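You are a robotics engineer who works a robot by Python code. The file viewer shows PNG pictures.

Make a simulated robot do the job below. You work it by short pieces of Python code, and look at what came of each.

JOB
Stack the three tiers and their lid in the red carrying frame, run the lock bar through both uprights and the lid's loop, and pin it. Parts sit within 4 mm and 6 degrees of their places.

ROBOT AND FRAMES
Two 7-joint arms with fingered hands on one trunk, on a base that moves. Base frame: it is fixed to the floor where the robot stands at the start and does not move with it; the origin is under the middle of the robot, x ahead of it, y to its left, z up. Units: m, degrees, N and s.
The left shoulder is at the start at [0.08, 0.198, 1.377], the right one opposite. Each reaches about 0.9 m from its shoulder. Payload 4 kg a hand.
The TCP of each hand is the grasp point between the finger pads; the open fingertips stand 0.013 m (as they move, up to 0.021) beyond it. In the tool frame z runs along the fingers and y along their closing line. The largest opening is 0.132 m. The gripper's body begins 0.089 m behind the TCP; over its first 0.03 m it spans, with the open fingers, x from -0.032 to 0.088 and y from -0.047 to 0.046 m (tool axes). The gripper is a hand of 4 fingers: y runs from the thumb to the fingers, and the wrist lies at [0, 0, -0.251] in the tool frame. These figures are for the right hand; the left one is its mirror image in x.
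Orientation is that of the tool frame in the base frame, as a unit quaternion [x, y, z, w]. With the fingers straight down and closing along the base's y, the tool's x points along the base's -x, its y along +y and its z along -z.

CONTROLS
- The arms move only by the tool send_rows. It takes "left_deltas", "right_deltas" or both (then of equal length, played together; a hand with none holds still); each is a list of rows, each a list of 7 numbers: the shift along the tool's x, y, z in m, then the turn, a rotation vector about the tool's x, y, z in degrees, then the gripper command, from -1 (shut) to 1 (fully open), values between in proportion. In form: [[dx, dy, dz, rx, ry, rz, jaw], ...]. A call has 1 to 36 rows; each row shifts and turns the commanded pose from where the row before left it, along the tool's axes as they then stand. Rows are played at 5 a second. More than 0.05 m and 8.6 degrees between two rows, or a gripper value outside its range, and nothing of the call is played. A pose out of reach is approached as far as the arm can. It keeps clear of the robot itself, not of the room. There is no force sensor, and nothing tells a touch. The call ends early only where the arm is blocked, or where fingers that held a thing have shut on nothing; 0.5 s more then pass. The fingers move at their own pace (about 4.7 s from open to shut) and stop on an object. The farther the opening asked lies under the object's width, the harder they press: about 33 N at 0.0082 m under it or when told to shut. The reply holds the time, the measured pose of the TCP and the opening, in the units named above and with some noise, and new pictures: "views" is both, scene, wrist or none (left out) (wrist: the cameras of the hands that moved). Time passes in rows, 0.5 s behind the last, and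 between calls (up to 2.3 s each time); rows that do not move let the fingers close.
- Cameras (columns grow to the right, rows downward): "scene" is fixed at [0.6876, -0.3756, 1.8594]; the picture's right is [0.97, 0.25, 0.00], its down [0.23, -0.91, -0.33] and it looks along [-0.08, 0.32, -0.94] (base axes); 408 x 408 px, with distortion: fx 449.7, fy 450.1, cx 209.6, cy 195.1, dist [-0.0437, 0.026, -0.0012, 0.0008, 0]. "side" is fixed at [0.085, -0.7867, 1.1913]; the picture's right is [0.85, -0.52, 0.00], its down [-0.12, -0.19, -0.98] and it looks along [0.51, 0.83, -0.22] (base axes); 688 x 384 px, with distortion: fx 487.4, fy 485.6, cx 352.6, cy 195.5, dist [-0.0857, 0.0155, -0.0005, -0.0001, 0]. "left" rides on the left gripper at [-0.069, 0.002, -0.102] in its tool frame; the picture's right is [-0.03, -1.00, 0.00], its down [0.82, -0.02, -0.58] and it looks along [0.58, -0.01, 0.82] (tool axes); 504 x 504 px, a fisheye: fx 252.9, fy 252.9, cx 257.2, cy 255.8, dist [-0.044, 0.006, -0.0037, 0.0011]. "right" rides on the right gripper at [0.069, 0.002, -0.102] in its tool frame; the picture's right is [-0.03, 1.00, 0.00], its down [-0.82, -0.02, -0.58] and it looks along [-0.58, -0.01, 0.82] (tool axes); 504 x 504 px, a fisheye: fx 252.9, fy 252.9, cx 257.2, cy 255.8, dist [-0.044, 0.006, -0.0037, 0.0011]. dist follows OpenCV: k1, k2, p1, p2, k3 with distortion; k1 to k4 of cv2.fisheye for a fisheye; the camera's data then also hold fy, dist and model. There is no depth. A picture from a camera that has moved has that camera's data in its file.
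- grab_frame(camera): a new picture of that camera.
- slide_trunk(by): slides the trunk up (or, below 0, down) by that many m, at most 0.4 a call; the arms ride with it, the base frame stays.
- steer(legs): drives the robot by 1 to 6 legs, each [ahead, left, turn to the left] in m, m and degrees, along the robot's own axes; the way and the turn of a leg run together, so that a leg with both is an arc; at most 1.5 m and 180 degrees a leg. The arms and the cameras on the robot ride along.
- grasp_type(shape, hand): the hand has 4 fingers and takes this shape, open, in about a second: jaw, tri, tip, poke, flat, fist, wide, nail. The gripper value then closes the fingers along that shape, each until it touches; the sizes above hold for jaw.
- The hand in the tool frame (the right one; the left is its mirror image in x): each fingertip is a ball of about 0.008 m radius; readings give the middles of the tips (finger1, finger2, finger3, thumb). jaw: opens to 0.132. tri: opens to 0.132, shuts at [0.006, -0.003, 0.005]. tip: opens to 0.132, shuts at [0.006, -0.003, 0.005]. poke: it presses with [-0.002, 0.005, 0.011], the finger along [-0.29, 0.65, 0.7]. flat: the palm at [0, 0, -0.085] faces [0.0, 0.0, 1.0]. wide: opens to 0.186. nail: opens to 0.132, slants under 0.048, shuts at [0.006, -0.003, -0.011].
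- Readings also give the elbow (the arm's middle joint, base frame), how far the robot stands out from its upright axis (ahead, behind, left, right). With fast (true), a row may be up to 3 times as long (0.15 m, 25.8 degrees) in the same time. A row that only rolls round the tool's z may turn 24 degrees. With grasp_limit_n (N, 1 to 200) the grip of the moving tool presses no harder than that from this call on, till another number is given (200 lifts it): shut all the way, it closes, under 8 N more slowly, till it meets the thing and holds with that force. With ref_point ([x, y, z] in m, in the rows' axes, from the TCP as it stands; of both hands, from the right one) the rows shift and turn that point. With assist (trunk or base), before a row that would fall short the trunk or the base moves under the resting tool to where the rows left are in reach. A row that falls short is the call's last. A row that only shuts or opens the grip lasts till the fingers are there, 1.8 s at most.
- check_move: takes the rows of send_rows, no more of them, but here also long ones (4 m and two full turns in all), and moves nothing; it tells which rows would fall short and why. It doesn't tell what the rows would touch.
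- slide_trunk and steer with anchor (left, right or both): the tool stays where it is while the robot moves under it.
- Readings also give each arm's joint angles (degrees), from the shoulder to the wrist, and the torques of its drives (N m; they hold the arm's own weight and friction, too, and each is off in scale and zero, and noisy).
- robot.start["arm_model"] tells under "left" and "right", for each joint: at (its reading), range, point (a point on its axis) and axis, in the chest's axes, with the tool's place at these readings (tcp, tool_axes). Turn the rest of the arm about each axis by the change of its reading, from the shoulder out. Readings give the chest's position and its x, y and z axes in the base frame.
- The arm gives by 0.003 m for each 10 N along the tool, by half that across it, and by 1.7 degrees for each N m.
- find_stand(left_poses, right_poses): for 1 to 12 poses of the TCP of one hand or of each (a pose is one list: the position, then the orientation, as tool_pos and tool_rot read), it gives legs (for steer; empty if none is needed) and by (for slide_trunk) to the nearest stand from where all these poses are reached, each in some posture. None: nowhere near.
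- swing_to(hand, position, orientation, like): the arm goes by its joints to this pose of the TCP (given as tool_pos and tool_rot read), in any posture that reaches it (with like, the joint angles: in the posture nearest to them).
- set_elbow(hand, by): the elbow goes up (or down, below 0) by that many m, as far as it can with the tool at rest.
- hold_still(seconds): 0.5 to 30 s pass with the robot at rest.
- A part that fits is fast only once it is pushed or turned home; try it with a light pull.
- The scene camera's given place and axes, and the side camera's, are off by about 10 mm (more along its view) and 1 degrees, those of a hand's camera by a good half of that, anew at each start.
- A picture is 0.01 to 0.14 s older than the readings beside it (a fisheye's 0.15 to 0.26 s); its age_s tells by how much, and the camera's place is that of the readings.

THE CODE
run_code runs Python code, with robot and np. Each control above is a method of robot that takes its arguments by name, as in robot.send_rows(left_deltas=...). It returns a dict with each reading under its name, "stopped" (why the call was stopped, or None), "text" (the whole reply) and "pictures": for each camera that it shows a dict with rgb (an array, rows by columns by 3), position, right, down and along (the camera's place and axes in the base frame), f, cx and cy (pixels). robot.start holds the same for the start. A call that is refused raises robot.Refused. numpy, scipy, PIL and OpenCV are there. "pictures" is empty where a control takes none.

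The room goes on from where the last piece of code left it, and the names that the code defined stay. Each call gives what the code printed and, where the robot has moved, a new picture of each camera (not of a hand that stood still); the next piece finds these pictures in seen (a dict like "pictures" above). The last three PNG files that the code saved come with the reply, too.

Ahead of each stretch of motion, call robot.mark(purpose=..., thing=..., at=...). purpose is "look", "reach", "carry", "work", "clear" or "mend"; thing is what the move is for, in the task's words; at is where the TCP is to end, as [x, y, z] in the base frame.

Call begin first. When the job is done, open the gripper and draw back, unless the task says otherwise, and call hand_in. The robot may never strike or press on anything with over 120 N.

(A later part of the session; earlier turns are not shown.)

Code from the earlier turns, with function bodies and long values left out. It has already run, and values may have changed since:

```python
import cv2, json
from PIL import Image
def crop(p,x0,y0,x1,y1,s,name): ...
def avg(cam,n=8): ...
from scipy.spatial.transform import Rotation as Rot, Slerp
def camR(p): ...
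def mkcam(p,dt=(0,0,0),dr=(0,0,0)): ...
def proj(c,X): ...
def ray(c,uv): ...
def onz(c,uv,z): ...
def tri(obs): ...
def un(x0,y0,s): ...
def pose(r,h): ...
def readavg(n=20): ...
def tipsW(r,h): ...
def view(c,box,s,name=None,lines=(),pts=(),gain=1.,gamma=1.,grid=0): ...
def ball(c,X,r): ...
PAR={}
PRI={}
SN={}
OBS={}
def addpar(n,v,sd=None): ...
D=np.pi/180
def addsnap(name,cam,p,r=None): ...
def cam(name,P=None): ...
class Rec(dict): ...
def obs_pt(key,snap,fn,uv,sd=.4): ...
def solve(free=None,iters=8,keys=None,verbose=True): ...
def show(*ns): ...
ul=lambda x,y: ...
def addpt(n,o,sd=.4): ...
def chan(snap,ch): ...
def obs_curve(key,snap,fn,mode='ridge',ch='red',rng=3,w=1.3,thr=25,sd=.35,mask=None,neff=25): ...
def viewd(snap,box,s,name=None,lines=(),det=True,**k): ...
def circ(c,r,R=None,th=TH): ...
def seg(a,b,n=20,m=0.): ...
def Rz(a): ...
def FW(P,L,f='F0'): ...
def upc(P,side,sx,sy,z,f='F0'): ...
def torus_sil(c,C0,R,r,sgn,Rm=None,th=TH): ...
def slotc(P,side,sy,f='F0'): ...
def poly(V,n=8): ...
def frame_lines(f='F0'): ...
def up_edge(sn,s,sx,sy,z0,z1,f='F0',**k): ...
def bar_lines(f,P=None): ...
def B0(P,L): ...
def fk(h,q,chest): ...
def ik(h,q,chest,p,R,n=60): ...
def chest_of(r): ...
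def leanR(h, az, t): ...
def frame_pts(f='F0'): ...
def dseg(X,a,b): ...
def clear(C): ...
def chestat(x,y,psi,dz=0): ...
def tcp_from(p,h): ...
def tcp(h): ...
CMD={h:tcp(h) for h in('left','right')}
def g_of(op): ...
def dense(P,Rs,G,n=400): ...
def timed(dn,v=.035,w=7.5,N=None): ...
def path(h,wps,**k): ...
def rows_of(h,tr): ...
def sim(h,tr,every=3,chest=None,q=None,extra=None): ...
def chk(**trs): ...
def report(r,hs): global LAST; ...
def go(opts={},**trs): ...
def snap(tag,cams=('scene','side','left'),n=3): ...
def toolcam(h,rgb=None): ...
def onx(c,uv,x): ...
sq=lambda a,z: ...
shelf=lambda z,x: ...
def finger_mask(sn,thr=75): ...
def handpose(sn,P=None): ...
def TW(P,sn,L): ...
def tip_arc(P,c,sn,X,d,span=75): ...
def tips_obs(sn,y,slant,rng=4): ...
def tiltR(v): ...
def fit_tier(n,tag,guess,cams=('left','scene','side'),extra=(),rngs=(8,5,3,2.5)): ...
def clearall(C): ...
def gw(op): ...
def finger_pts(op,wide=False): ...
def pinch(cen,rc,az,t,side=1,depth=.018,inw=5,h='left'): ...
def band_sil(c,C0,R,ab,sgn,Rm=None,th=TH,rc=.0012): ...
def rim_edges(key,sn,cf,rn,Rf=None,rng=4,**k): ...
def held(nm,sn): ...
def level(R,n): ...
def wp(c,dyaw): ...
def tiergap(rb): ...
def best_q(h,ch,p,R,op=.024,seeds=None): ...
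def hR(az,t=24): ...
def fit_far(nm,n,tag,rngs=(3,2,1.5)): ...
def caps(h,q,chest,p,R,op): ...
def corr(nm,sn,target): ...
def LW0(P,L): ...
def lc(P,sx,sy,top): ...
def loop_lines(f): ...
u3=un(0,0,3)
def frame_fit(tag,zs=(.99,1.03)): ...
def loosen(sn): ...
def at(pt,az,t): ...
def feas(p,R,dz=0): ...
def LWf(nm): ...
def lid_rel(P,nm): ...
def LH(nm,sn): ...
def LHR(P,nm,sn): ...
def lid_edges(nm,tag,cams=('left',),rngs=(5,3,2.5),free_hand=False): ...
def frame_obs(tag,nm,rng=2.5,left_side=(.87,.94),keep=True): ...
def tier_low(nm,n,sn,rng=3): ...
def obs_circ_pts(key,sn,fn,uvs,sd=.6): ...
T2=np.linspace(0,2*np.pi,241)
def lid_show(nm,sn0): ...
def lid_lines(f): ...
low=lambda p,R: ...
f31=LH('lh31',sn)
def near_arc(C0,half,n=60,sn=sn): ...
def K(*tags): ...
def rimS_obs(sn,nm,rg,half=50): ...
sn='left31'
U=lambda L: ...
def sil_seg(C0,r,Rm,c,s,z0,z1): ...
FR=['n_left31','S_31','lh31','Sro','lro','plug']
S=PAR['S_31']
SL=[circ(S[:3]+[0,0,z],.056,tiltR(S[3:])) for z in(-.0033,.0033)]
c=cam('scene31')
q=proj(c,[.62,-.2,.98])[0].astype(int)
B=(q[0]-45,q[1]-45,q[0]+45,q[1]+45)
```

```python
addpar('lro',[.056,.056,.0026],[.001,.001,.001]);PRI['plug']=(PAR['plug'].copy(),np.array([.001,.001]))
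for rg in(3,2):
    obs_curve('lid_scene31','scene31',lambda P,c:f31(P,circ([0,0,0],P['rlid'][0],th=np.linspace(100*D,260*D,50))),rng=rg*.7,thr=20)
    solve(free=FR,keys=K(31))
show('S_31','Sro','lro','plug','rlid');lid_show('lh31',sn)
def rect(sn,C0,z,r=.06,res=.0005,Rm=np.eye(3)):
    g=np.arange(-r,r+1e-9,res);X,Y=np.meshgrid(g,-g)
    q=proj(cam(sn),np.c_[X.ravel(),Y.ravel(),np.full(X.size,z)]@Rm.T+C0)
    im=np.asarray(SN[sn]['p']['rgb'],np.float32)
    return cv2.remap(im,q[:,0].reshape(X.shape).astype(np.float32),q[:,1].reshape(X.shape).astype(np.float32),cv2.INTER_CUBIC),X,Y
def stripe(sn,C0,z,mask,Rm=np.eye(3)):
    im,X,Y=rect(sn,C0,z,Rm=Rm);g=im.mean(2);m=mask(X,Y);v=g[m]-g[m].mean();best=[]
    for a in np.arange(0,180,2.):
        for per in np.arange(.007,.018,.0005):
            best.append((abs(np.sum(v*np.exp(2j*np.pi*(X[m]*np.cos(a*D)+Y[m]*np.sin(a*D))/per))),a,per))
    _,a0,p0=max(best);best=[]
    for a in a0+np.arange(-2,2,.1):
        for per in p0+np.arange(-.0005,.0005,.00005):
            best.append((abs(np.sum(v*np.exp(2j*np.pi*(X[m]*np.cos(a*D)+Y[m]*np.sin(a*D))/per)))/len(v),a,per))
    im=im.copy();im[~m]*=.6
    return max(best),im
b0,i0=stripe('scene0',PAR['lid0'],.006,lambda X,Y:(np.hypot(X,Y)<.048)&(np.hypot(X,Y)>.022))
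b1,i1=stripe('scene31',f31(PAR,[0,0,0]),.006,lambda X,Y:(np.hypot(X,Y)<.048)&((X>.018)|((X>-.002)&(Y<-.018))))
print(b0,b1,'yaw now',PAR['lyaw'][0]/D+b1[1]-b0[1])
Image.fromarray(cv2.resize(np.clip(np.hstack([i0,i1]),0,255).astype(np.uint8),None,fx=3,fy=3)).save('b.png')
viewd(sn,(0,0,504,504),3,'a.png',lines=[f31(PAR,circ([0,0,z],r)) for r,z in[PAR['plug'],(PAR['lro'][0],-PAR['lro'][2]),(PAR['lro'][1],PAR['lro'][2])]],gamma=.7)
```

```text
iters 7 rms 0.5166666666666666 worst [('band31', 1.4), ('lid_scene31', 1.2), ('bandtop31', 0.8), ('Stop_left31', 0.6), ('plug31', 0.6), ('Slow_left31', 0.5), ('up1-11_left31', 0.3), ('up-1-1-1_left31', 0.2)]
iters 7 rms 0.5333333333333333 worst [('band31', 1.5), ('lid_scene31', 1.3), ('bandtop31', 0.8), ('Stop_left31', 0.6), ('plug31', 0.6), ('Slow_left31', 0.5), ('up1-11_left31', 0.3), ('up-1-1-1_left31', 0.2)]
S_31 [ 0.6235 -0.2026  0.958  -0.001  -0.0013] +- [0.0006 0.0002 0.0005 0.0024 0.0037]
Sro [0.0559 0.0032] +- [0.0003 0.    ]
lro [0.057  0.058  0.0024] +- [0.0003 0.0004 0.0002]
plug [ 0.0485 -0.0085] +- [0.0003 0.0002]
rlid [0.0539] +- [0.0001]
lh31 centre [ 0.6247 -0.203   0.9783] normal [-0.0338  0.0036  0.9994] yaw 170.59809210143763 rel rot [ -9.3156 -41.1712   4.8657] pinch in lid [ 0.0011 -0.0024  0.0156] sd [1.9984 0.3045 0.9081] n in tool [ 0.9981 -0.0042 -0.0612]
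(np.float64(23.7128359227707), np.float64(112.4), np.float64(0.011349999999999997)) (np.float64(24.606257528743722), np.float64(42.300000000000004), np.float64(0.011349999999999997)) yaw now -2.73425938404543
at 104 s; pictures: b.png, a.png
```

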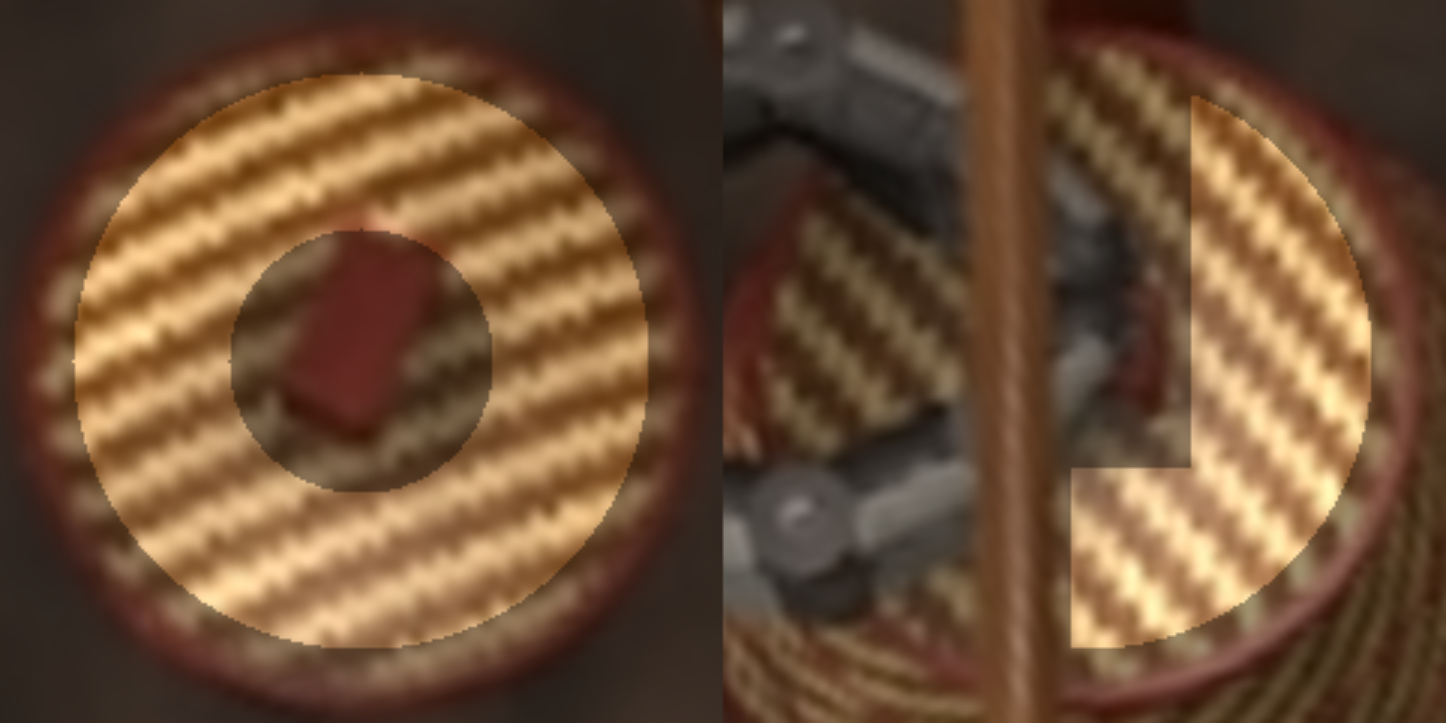

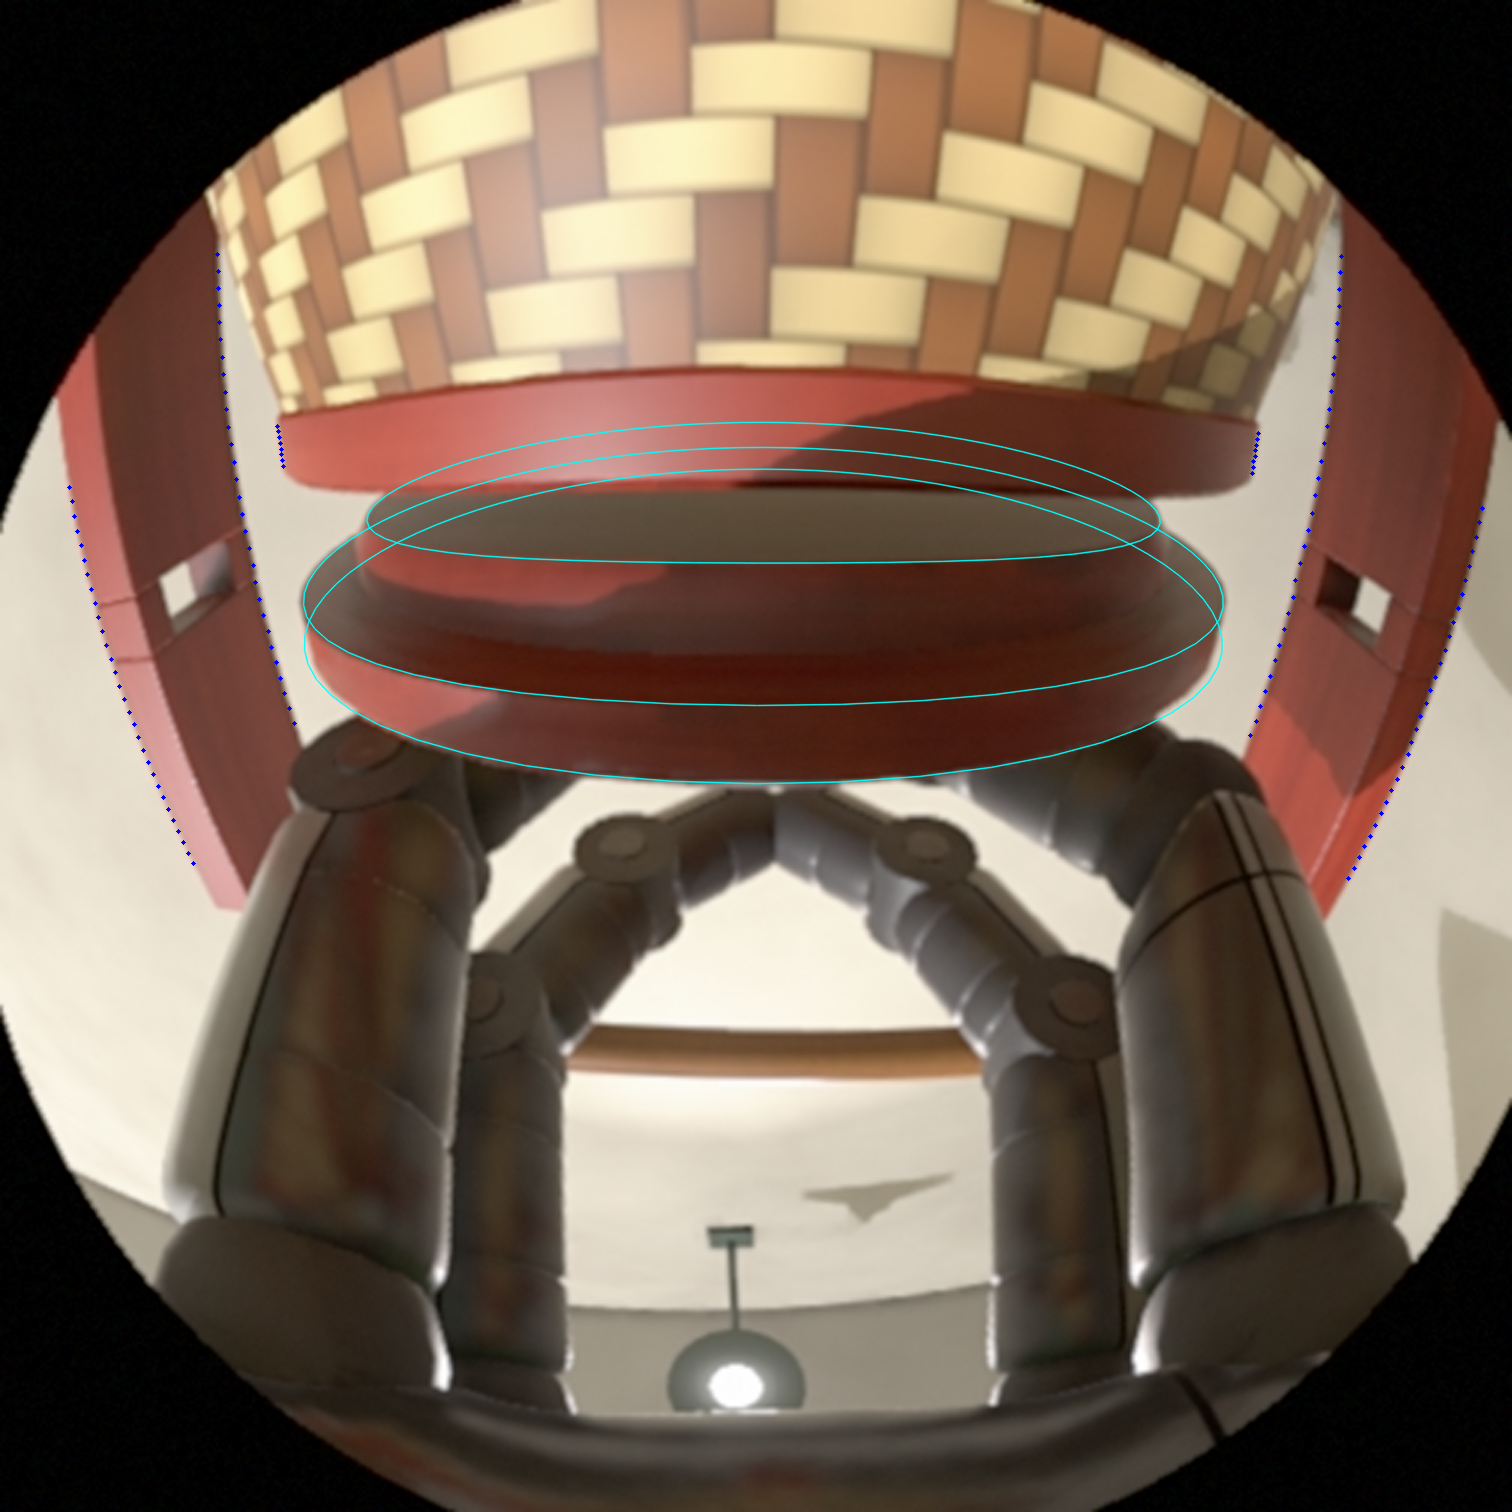

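```python
Cl=f31(PAR,[0,0,0]);Cl[0]=.6244;nl=LHR(PAR,'lh31','left31')[:,2]
dR=Rz(4.1*D)@cv2.Rodrigues(np.cross(nl,[0,0,1.]))[0]
p0,R0=CMD['left']
def lid_to(c): return np.array(c)+dR@(p0-Cl),dR@R0
zs=.9612+.0024
w=[lid_to([.6230,-.2024,zs+.0095]),lid_to([.6228,-.2023,zs+.0035]),lid_to([.6213,-.2019,zs+.0008]),lid_to([.6208,-.2018,zs-.0002])]
tr=path('left',w,v=.0025,w=1.5)
print(len(tr));sim('left',tr,2);chk(left=tr)
robot.mark(purpose='carry',thing='lid',at=[float(x) for x in tr[-1][0]])
r=go(left=tr)
snap(32)
view(cam('left32'),(0,0,504,504),3,'a.png',gamma=.7)
```

```text
10
0 [ 0.621 -0.199  1.011] [-58  -3  28  90  70  94 125] 0.0 f1 0.041 ymax 0.245 elb z 0.92 
2 [ 0.621 -0.199  1.009] [-59  -1  28  88  68  97 124] 0.0 f1 0.043 ymax 0.24 elb z 0.92 
4 [ 0.621 -0.198  1.005] [-59   0  28  87  67 100 123] 0.0 f1 0.047 ymax 0.237 elb z 0.93 
6 [ 0.621 -0.198  1.   ] [-59   0  28  86  67  99 124] 0.0 f2 0.048 ymax 0.237 elb z 0.92 
8 [ 0.619 -0.198  0.997] [-59   0  28  86  66 100 124] 0.0 f2 0.049 ymax 0.237 elb z 0.92 
9 [ 0.619 -0.198  0.996] [-59   0  28  86  66 100 124] 0.0 f2 0.049 ymax 0.237 elb z 0.92 
every row is in reach
left fingertips at the last pose, as now bent (base frame): [[0.619, -0.204, 0.98], [0.624, -0.205, 1.015], [0.623, -0.194, 1.016], [0.62, -0.193, 0.979]]
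t 106.3 stopped None chest [0.1355, -0.0023, 1.2241]
left tcp [ 0.6201 -0.1975  0.9987] err mm [1.6 0.4 2.4] deg [-0.13 -0.05 -0.26] read [0.6177, -0.1995, 0.999] open 0.0002 
 q [-59.5, -0.7, 27.7, 86.8, 66.1, 99.7, 124.4] tau [-0.07, 10.15, 9.63, 6.42, -1.06, -0.86, 0.06] 
 tips [[-0.0174, 0.0051, 0.0019], [0.0178, 0.0057, 0.0052], [0.0189, -0.0052, 0.005], [-0.0189, -0.0063, 0.0038]]
at 106 s; pictures: scene, left, side, a.png
```

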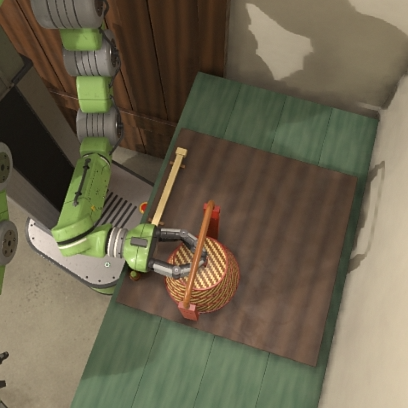

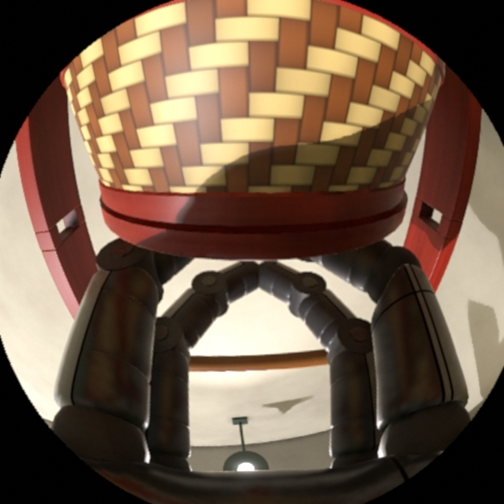

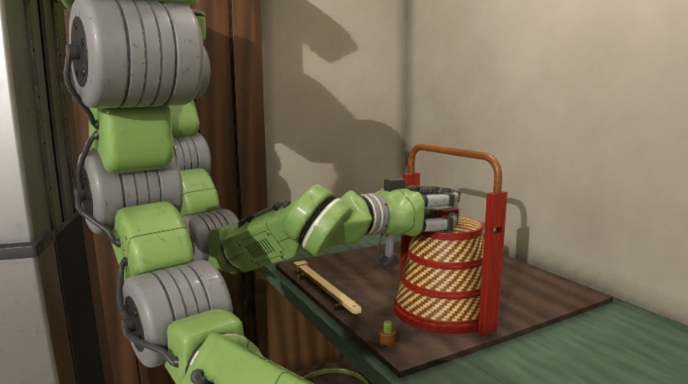

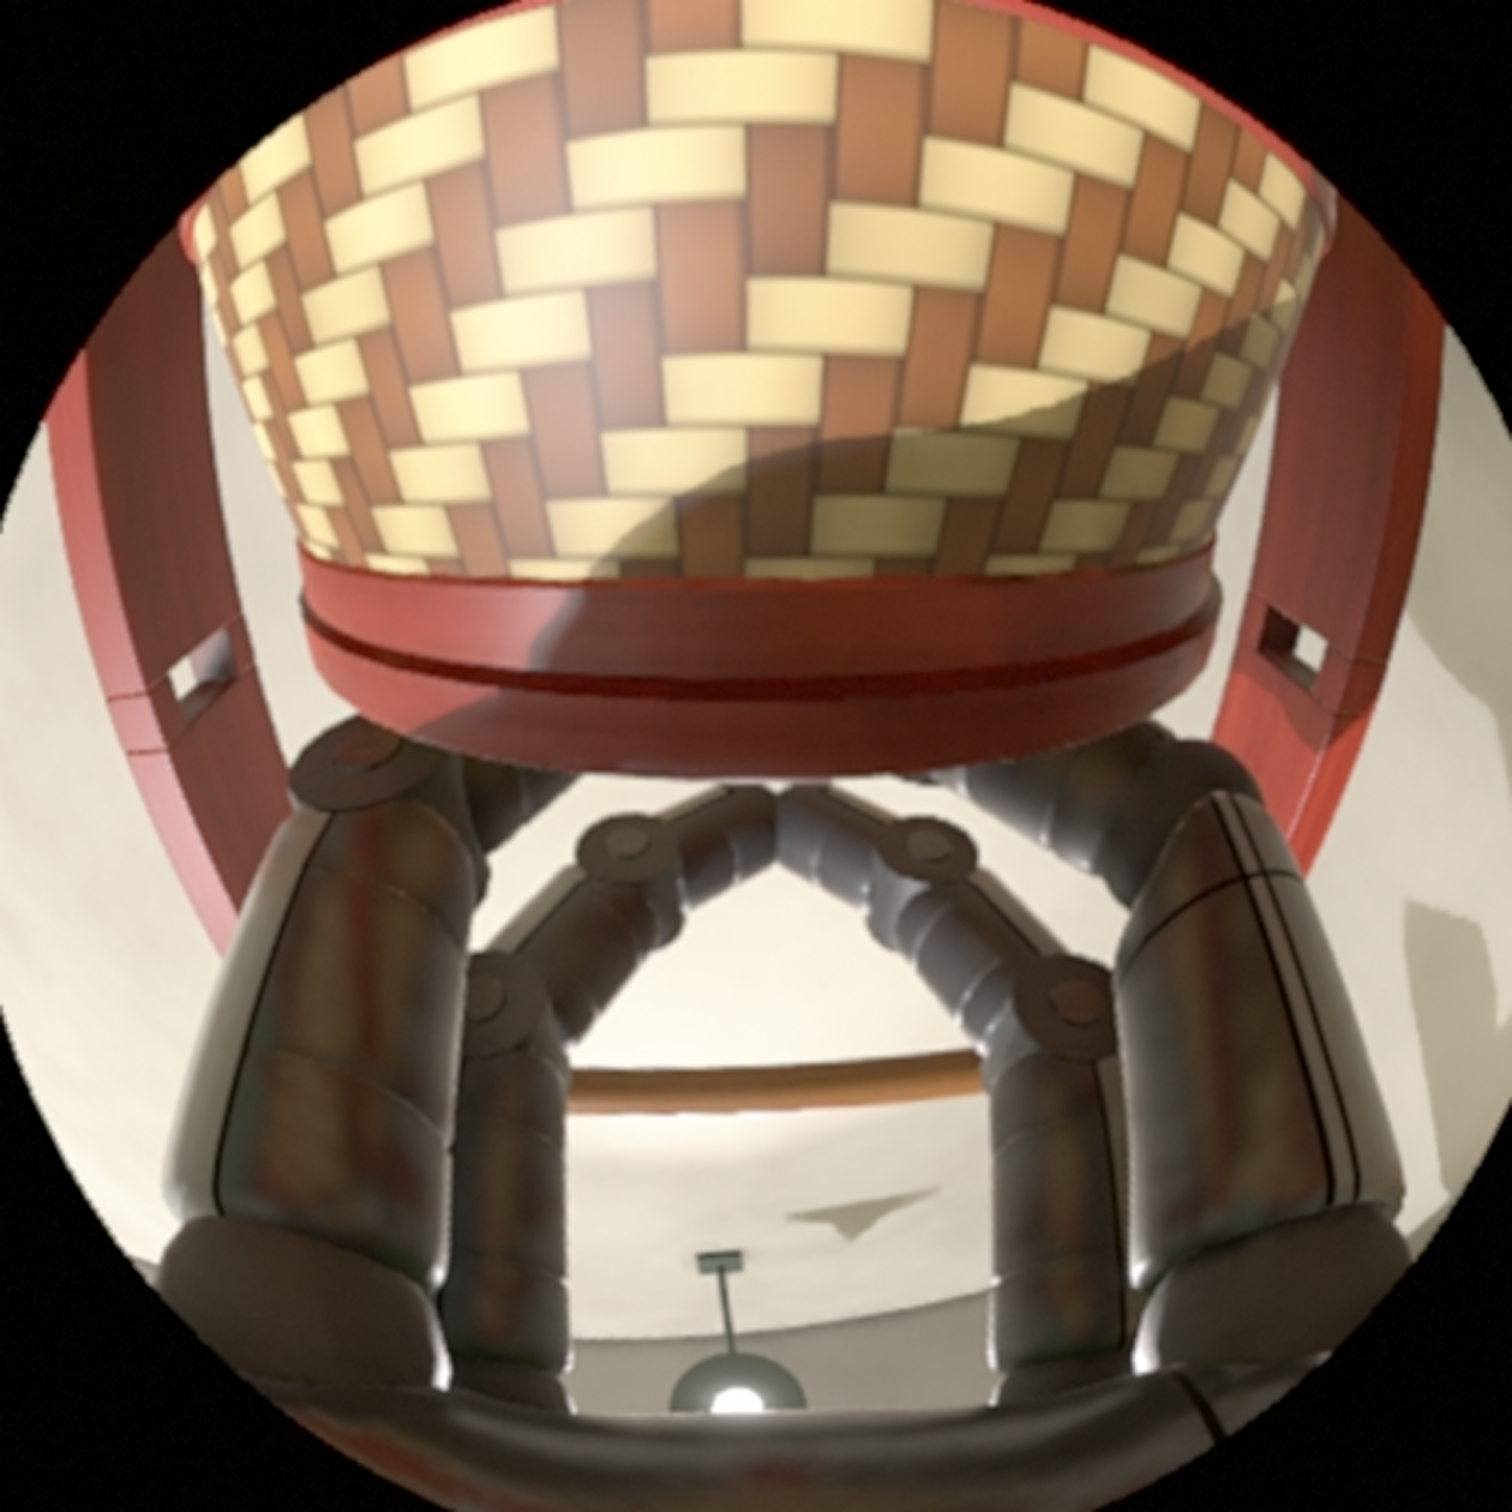

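```python
sn='left32';loosen(sn)
addpar('S_32',PAR['S_31'],[.002,.002,.0004,.004,.004]);addpar('lh32',PAR['lh31'],[.002]*3+[.02]*3);f32=LH('lh32',sn)
addpar('F2',PAR['F1'],[.002,.002,.02])
obs_circ_pts('Slow_left32',sn,lambda P,c:circ(P['S_32'][:3]-[0,0,P['Sro'][1]],P['Sro'][0],tiltR(P['S_32'][3:]),np.linspace(125*D,245*D,200)),U([(330,560),(430,574),(600,578),(765,578),(930,578),(1100,569),(1190,553)]),sd=.8)
obs_circ_pts('band32',sn,lambda P,c:f32(P,circ([0,0,-P['lro'][2]],P['lro'][0],th=T2)),U([(765,702),(560,691),(400,665),(300,605),(1000,688),(1150,650),(1222,598)]),sd=.8)
obs_circ_pts('bandtop32',sn,lambda P,c:f32(P,circ([0,0,P['lro'][2]],P['lro'][1],th=T2)),U([(765,779),(620,774),(900,773),(340,704),(1180,701)]),sd=.8)
for rg in(4,2.5,2):
    k=dict(rng=rg,thr=12,f='F2')
    up_edge(sn,-1,-1,-1,.955,1.025,**k);up_edge(sn,-1,1,1,.93,1.005,**k);up_edge(sn,1,-1,1,.945,1.025,**k);up_edge(sn,1,1,-1,.95,1.005,**k)
    for s in(-1,1):
        obs_curve(f'Ssil{s}_left32',sn,lambda P,c,s=s:sil_seg(P['S_32'][:3],P['Sro'][0],tiltR(P['S_32'][3:]),c,s,-.0025,.0),mode='edge',ch='G',rng=rg,thr=15,neff=3)
    obs_curve('lid_scene32','scene32',lambda P,c:f32(P,circ([0,0,0],P['rlid'][0],th=np.linspace(100*D,260*D,50))),rng=rg*.7,thr=20)
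    frame_obs(32,'F2',rng=2)
    OBS.pop('up11-1_side32',None)
    solve(free=['n_'+sn,'S_32','lh32','F2'],keys=K(32))
show('F1','F2','S_32');lid_show('lh32',sn)
print(handpose(sn)[0]-CMD['left'][0],Rot.from_matrix(handpose(sn)[1]@CMD['left'][1].T).as_rotvec()/D)
b1,i1=stripe('scene32',f32(PAR,[0,0,0]),.006,lambda X,Y:(np.hypot(X,Y)<.048)&((X>.018)|((X>-.002)&(Y<-.018))));print('lid yaw',b1[1]-45.03,'frame',PAR['F2'][2]/D)
S=PAR['S_32'];SL=[circ(S[:3]+[0,0,z],.056,tiltR(S[3:])) for z in(-.0033,.0033)]
LL=[f32(PAR,circ([0,0,z],r)) for r,z in[(PAR['lro'][0],-PAR['lro'][2]),(PAR['lro'][1],PAR['lro'][2])]]
viewd(sn,(0,100,504,350),3,'a.png',lines=frame_lines('F2')+SL+LL,gamma=.7)
c=cam('side32');q=proj(c,[.62,-.2,.95])[0].astype(int)
view(c,(q[0]-70,q[1]-50,q[0]+70,q[1]+110),7,'c.png',gamma=.7)
Image.fromarray(cv2.resize(np.clip(np.hstack([i0,i1]),0,255).astype(np.uint8),None,fx=3,fy=3)).save('b.png')
```

```text
iters 7 rms 0.5066666666666667 worst [('band32', 1.7), ('lid_scene32', 1.1), ('tray_scene32', 1.0), ('up111_scene32', 0.7), ('bandtop32', 0.5), ('Slow_left32', 0.4), ('up1-11_left32', 0.4), ('up1-11_side32', 0.4)]
iters 3 rms 0.4764705882352941 worst [('band32', 1.9), ('lid_scene32', 1.1), ('tray_scene32', 1.0), ('up111_scene32', 0.7), ('bandtop32', 0.6), ('up1-11_side32', 0.4), ('Slow_left32', 0.3), ('up1-11_left32', 0.3)]
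iters 2 rms 0.47058823529411764 worst [('band32', 1.8), ('lid_scene32', 1.1), ('tray_scene32', 1.0), ('up111_scene32', 0.7), ('bandtop32', 0.5), ('Slow_left32', 0.4), ('up1-11_side32', 0.4), ('up1-11_left32', 0.3)]
F1 [ 0.6208 -0.2017  0.0242] +- [0.0001 0.0001 0.0014]
F2 [ 0.6211 -0.2017  0.0228] +- [0.0001 0.0001 0.0016]
S_32 [ 0.6223 -0.2016  0.9581 -0.0005 -0.0003] +- [0.0005 0.0005 0.0004 0.0034 0.0039]
lh32 centre [ 0.6215 -0.2019  0.9644] normal [-0.0037 -0.0124  0.9999] yaw 174.74739549764743 rel rot [ -9.18   -40.8944   5.1938] pinch in lid [ 0.0015 -0.0031  0.0154] sd [1.052  0.6722 0.5408] n in tool [ 0.9978  0.0014 -0.0665]
[ 0.0003 -0.0013  0.0016] [-0.1581  0.0216 -0.3722]
lid yaw 0.9699999999999989 frame 1.3091640532891102
at 106 s; pictures: a.png, c.png, b.png
```

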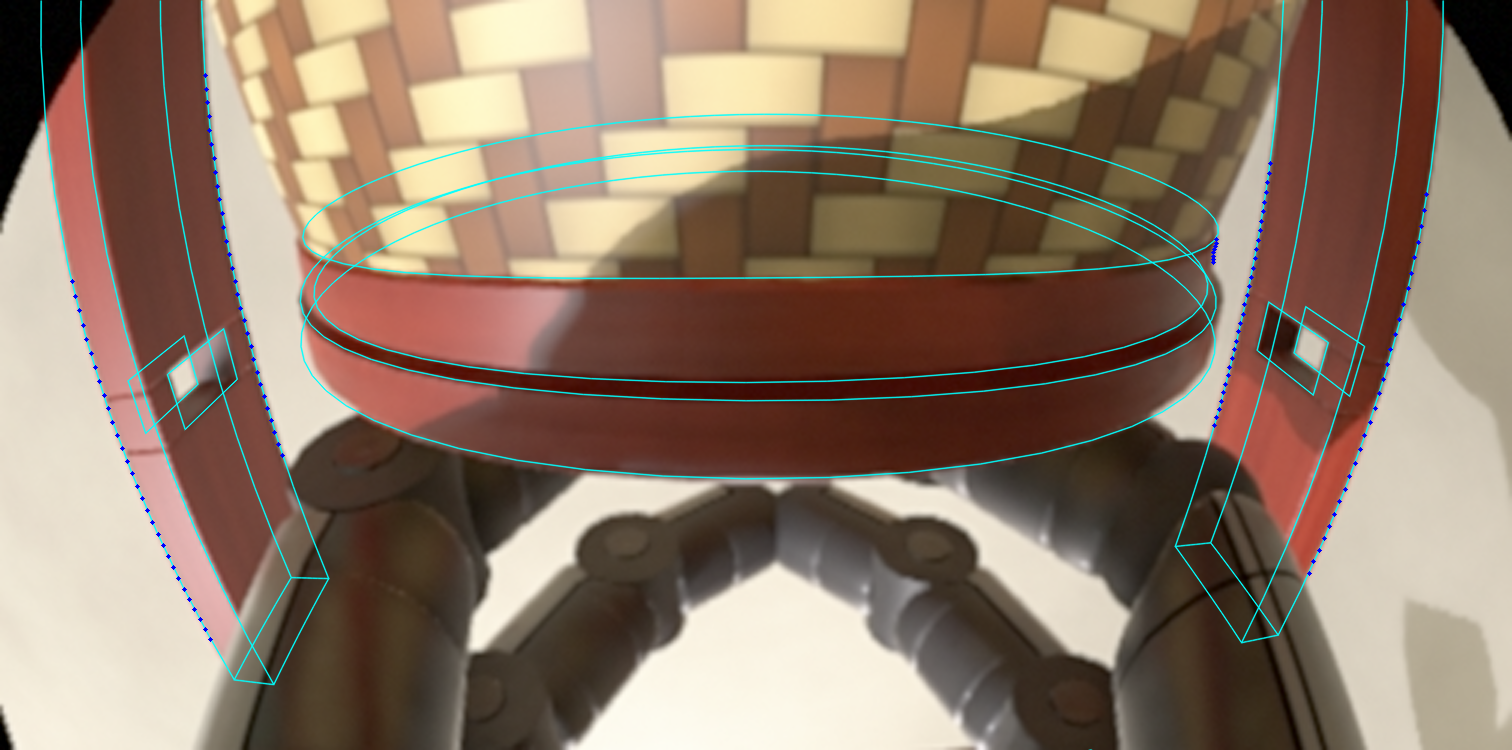

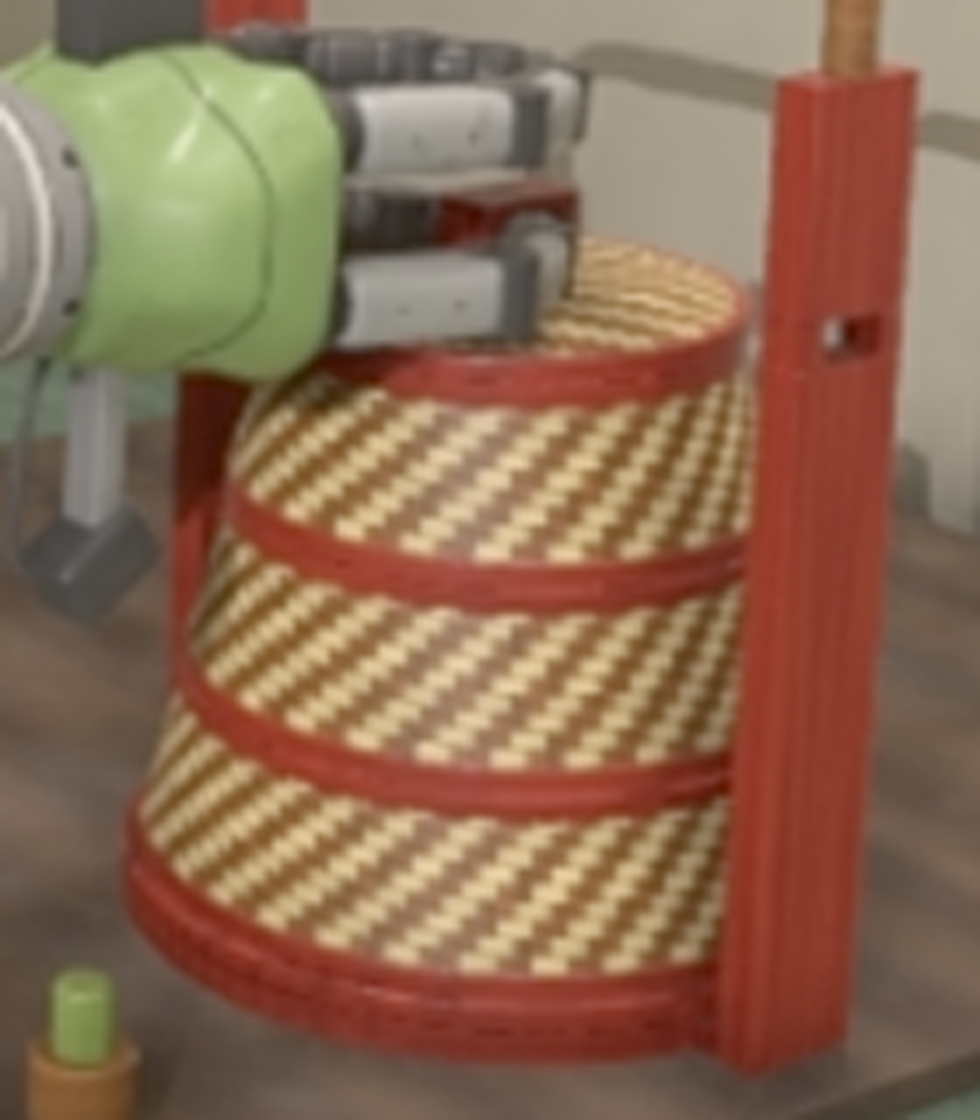

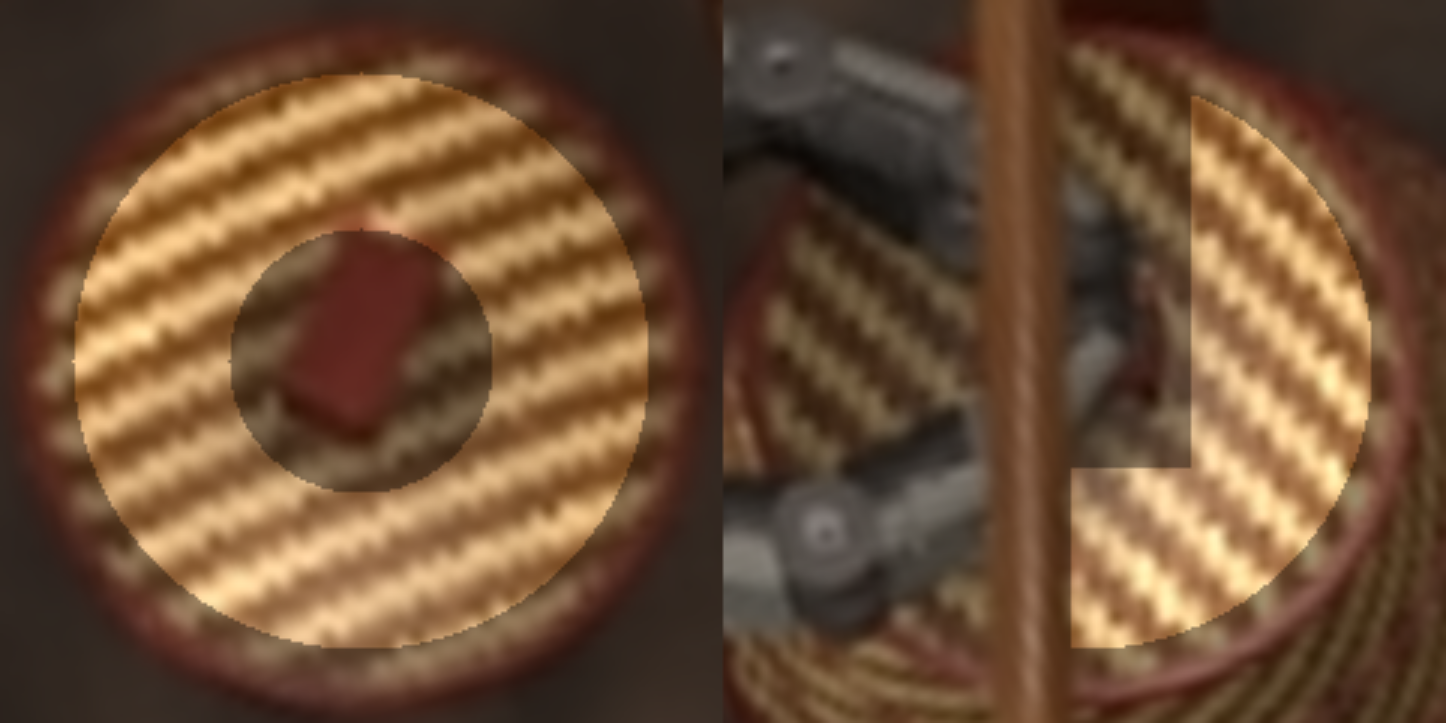

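```python
hp=B0(PAR,[0,.21,0])
cands=[]
for s_ in SN:
    c=cam(s_);q=proj(c,hp)[0];d=np.linalg.norm(hp-c['t'])
    if SN[s_]['cam'] in('left','right') and np.hypot(*(q-252))<235: cands.append((round(d,3),s_,q.round()))
print(sorted(cands,key=lambda x:x[0]))
ims=[]
for s_ in['scene32','side32']+[x[1] for x in sorted(cands,key=lambda x:x[0])[:4]]:
    c=cam(s_);q=proj(c,hp)[0].astype(int);h=25 if s_[0]=='s' else 50
    q=np.clip(q,h,np.array(c['rgb'].shape[1::-1])-h)
    ims.append(view(c,(q[0]-h,q[1]-h,q[0]+h,q[1]+h),300//h,None,gamma=.7))
while len(ims)<6: ims.append(ims[0]*0)
Image.fromarray(np.vstack([np.hstack(ims[:3]),np.hstack(ims[3:])])).save('a.png')
```

```text
[(np.float64(0.081), 'left23', array([239.,  34.])), (np.float64(0.127), 'left22', array([261.,  21.])), (np.float64(0.26), 'left1', array([123., 155.])), (np.float64(0.447), 'right0', array([454., 240.])), (np.float64(0.738), 'right1', array([340., 431.]))]
at 106 s; pictures: a.png
```

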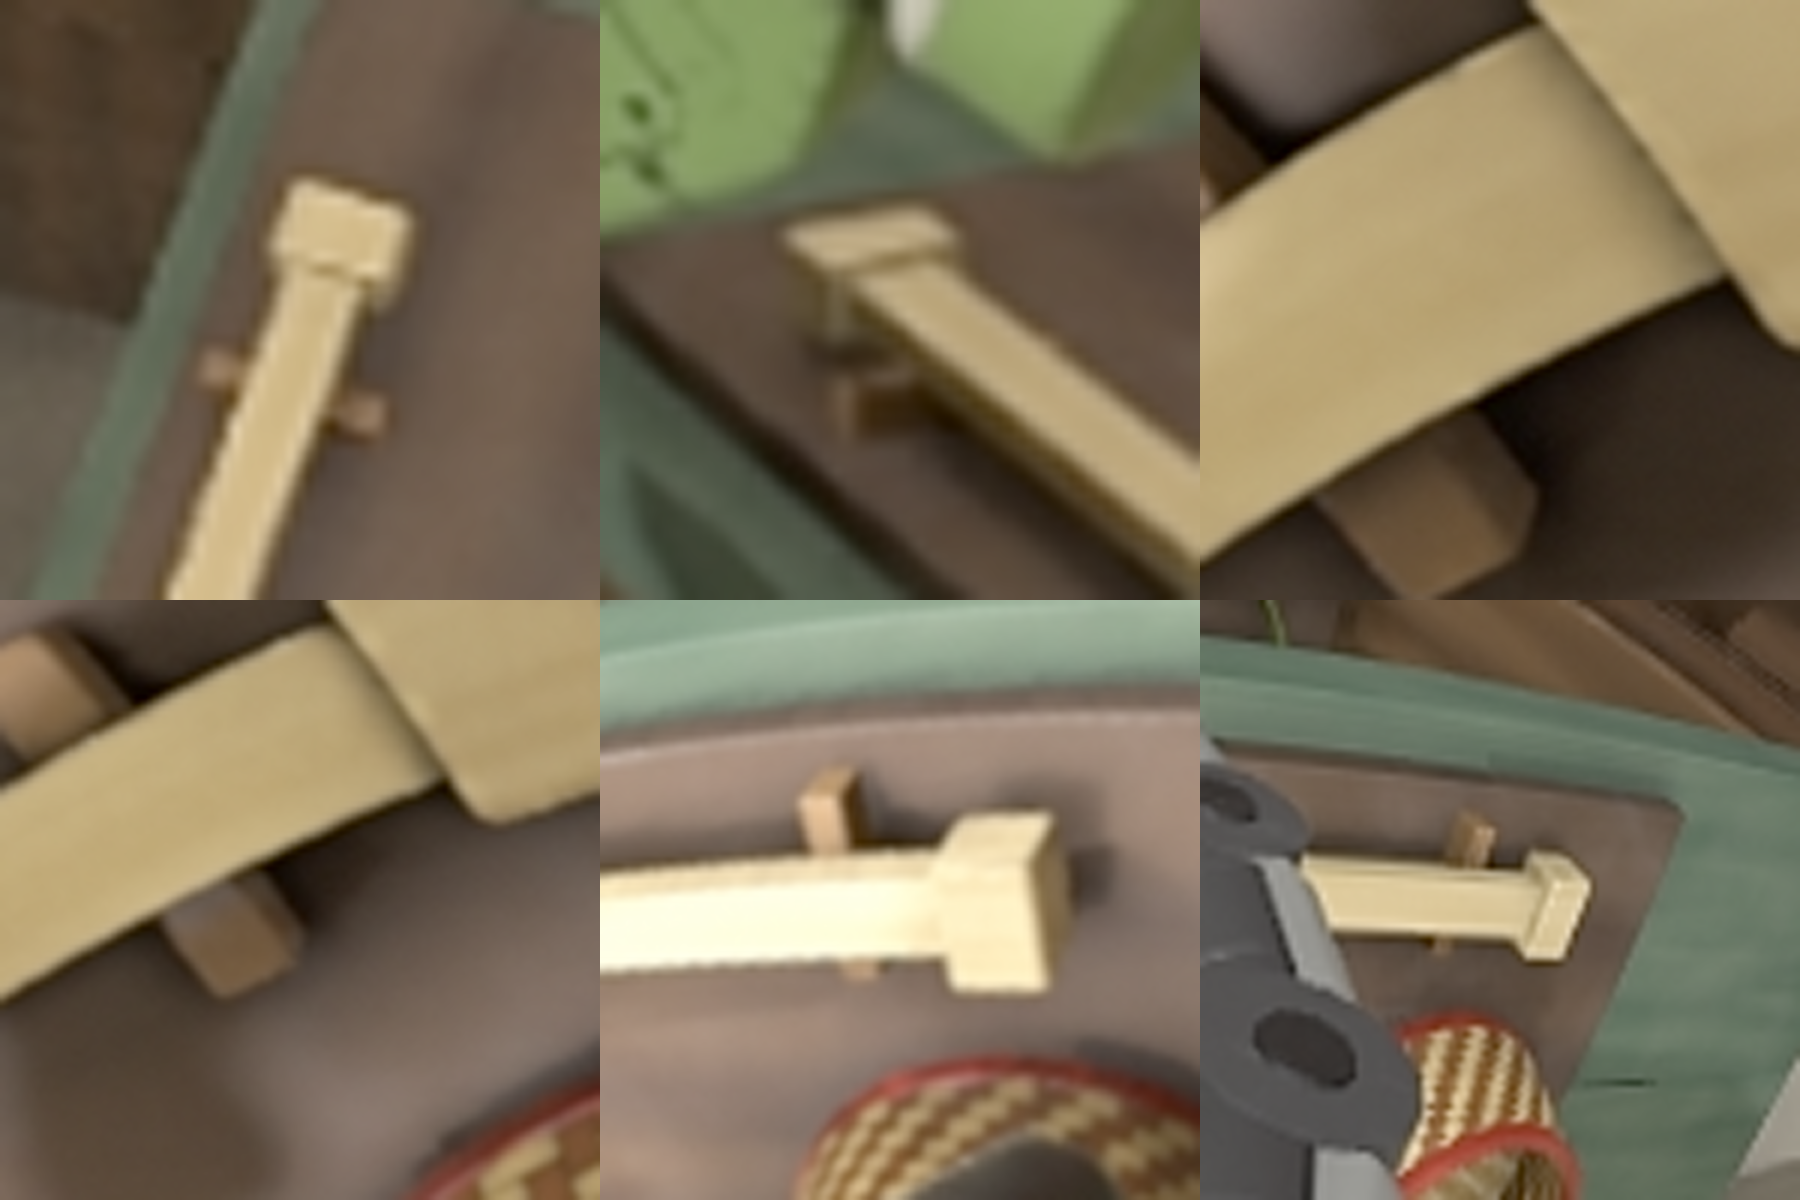

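```python
names=['scene32','side32','left23','left22','left1','right0'];UU={}
for i,s_ in enumerate(names):
    c=cam(s_);q=proj(c,hp)[0].astype(int);h=25 if s_[0]=='s' else 50
    q=np.clip(q,h,np.array(c['rgb'].shape[1::-1])-h)
    UU[s_]=(lambda uu,ox,oy:(lambda x,y:uu(x-ox,y-oy)))(un(q[0]-h,q[1]-h,300//h),600*(i%3),600*(i//3))
def inbar(X): b=PAR['bar0'];return (X-B0(PAR,[0,0,0]))@Rz(b[2])
def T(nm,**o):
    X,res=tri([(cam(k),UU[k](*v)) for k,v in o.items()]);print(nm,inbar(X),res)
T('head top end -x',scene32=(293,174),side32=(780,232),left1=(1052,812),right0=(1563,852))
T('head top end +x',scene32=(412,208),side32=(925,203),left1=(1030,872),right0=(1592,884))
T('head top sh -x',scene32=(268,250),side32=(830,272),left1=(962,815),left22=(487,826),right0=(1535,850))
T('head top sh +x',scene32=(385,285),side32=(962,240),left1=(935,870),right0=(1557,880))
T('rest top -x -y',scene32=(197,378),side32=(850,400),left1=(828,768),left22=(228,996),left23=(1425,598),right0=(1468,812))
T('rest top -x +y',scene32=(208,345),side32=(830,380),left1=(857,767),left22=(297,960),left23=(1525,550),right0=(1485,813))
T('rest +x -y',scene32=(378,440),left1=(848,978))
show('bard','slot','Fd')
tp=B0(PAR,[0,0,0]);cands=[]
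for s_ in SN:
    c=cam(s_);q=proj(c,tp)[0];d=np.linalg.norm(tp-c['t'])
    if SN[s_]['cam'] in('left','right') and np.hypot(*(q-252))<235: cands.append((round(d,3),s_,q.round()))
cands=sorted(cands,key=lambda x:x[0]);print(cands)
ims=[]
for s_ in['scene0','side32']+[x[1] for x in cands[:10]]:
    c=cam(s_);q=proj(c,tp)[0].astype(int);h=20 if s_[0]=='s' else 40
    q=np.clip(q,h,np.array(c['rgb'].shape[1::-1])-h)
    ims.append(view(c,(q[0]-h,q[1]-h,q[0]+h,q[1]+h),200//h,None,gamma=.9))
while len(ims)<12: ims.append(ims[0]*0)
Image.fromarray(np.vstack([np.hstack(ims[i:i+4]) for i in(0,4,8)])).save('a.png')
```

```text
head top end -x [-0.0149  0.2372  0.0001] [array([-0.2,  0.9]), array([-0.8,  3.4]), array([-1.2,  3.4]), array([3.2, 1.8])]
head top end +x [0.0024 0.2373 0.0031] [array([-3.8, -0.7]), array([-5.3,  3. ]), array([3.7, 9.5]), array([-4.1,  6.2])]
head top sh -x [-0.008   0.2202 -0.0001] [array([2.3, 1. ]), array([1.3, 2.2]), array([-1.2,  8.7]), array([-19.8, -36.7]), array([0.6, 5.1])]
head top sh +x [0.0021 0.2196 0.0023] [array([-3.9, -1.1]), array([-5.1,  3. ]), array([3.5, 9.1]), array([-4.5,  6. ])]
rest top -x -y [-0.0067  0.1925 -0.0067] [array([5.4, 0.9]), array([ 5.7, -1.2]), array([ 0.1, 14.6]), array([-25. , -39.4]), array([-39. , -55.9]), array([-0.8,  9.1])]
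rest top -x +y [-0.0071  0.1994 -0.0056] [array([5.1, 1.1]), array([ 5.8, -1.2]), array([ 0.4, 14.8]), array([-25.3, -40.2]), array([-40.8, -59.2]), array([-0.5,  9.3])]
rest +x -y [ 0.0212  0.1892 -0.007 ] [array([ 0.2, -0.1]), array([-0.3, -0.3])]
bard [0.0162 0.0078 0.215  0.018  0.024  0.014  0.018 ] +- [0.0002 0.0004 0.005  0.005  0.005  0.005  0.005 ]
slot [0.98   0.0181 0.0098] +- [0.0003 0.0004 0.0003]
Fd [0.0983 0.0107 0.0317 1.0358] +- [0.0001 0.0002 0.0002 0.0004]
[(np.float64(0.24), 'left23', array([ 41., 226.])), (np.float64(0.258), 'left22', array([ 67., 184.])), (np.float64(0.323), 'left27', array([121., 251.])), (np.float64(0.324), 'left28', array([122., 250.])), (np.float64(0.33), 'left29', array([129., 226.])), (np.float64(0.331), 'right0', array([343., 235.])), (np.float64(0.331), 'left26', array([126., 229.])), (np.float64(0.343), 'left19', array([ 67., 273.])), (np.float64(0.361), 'left18', array([ 81., 249.])), (np.float64(0.554), 'right1', array([300., 421.]))]
at 106 s; pictures: a.png
```

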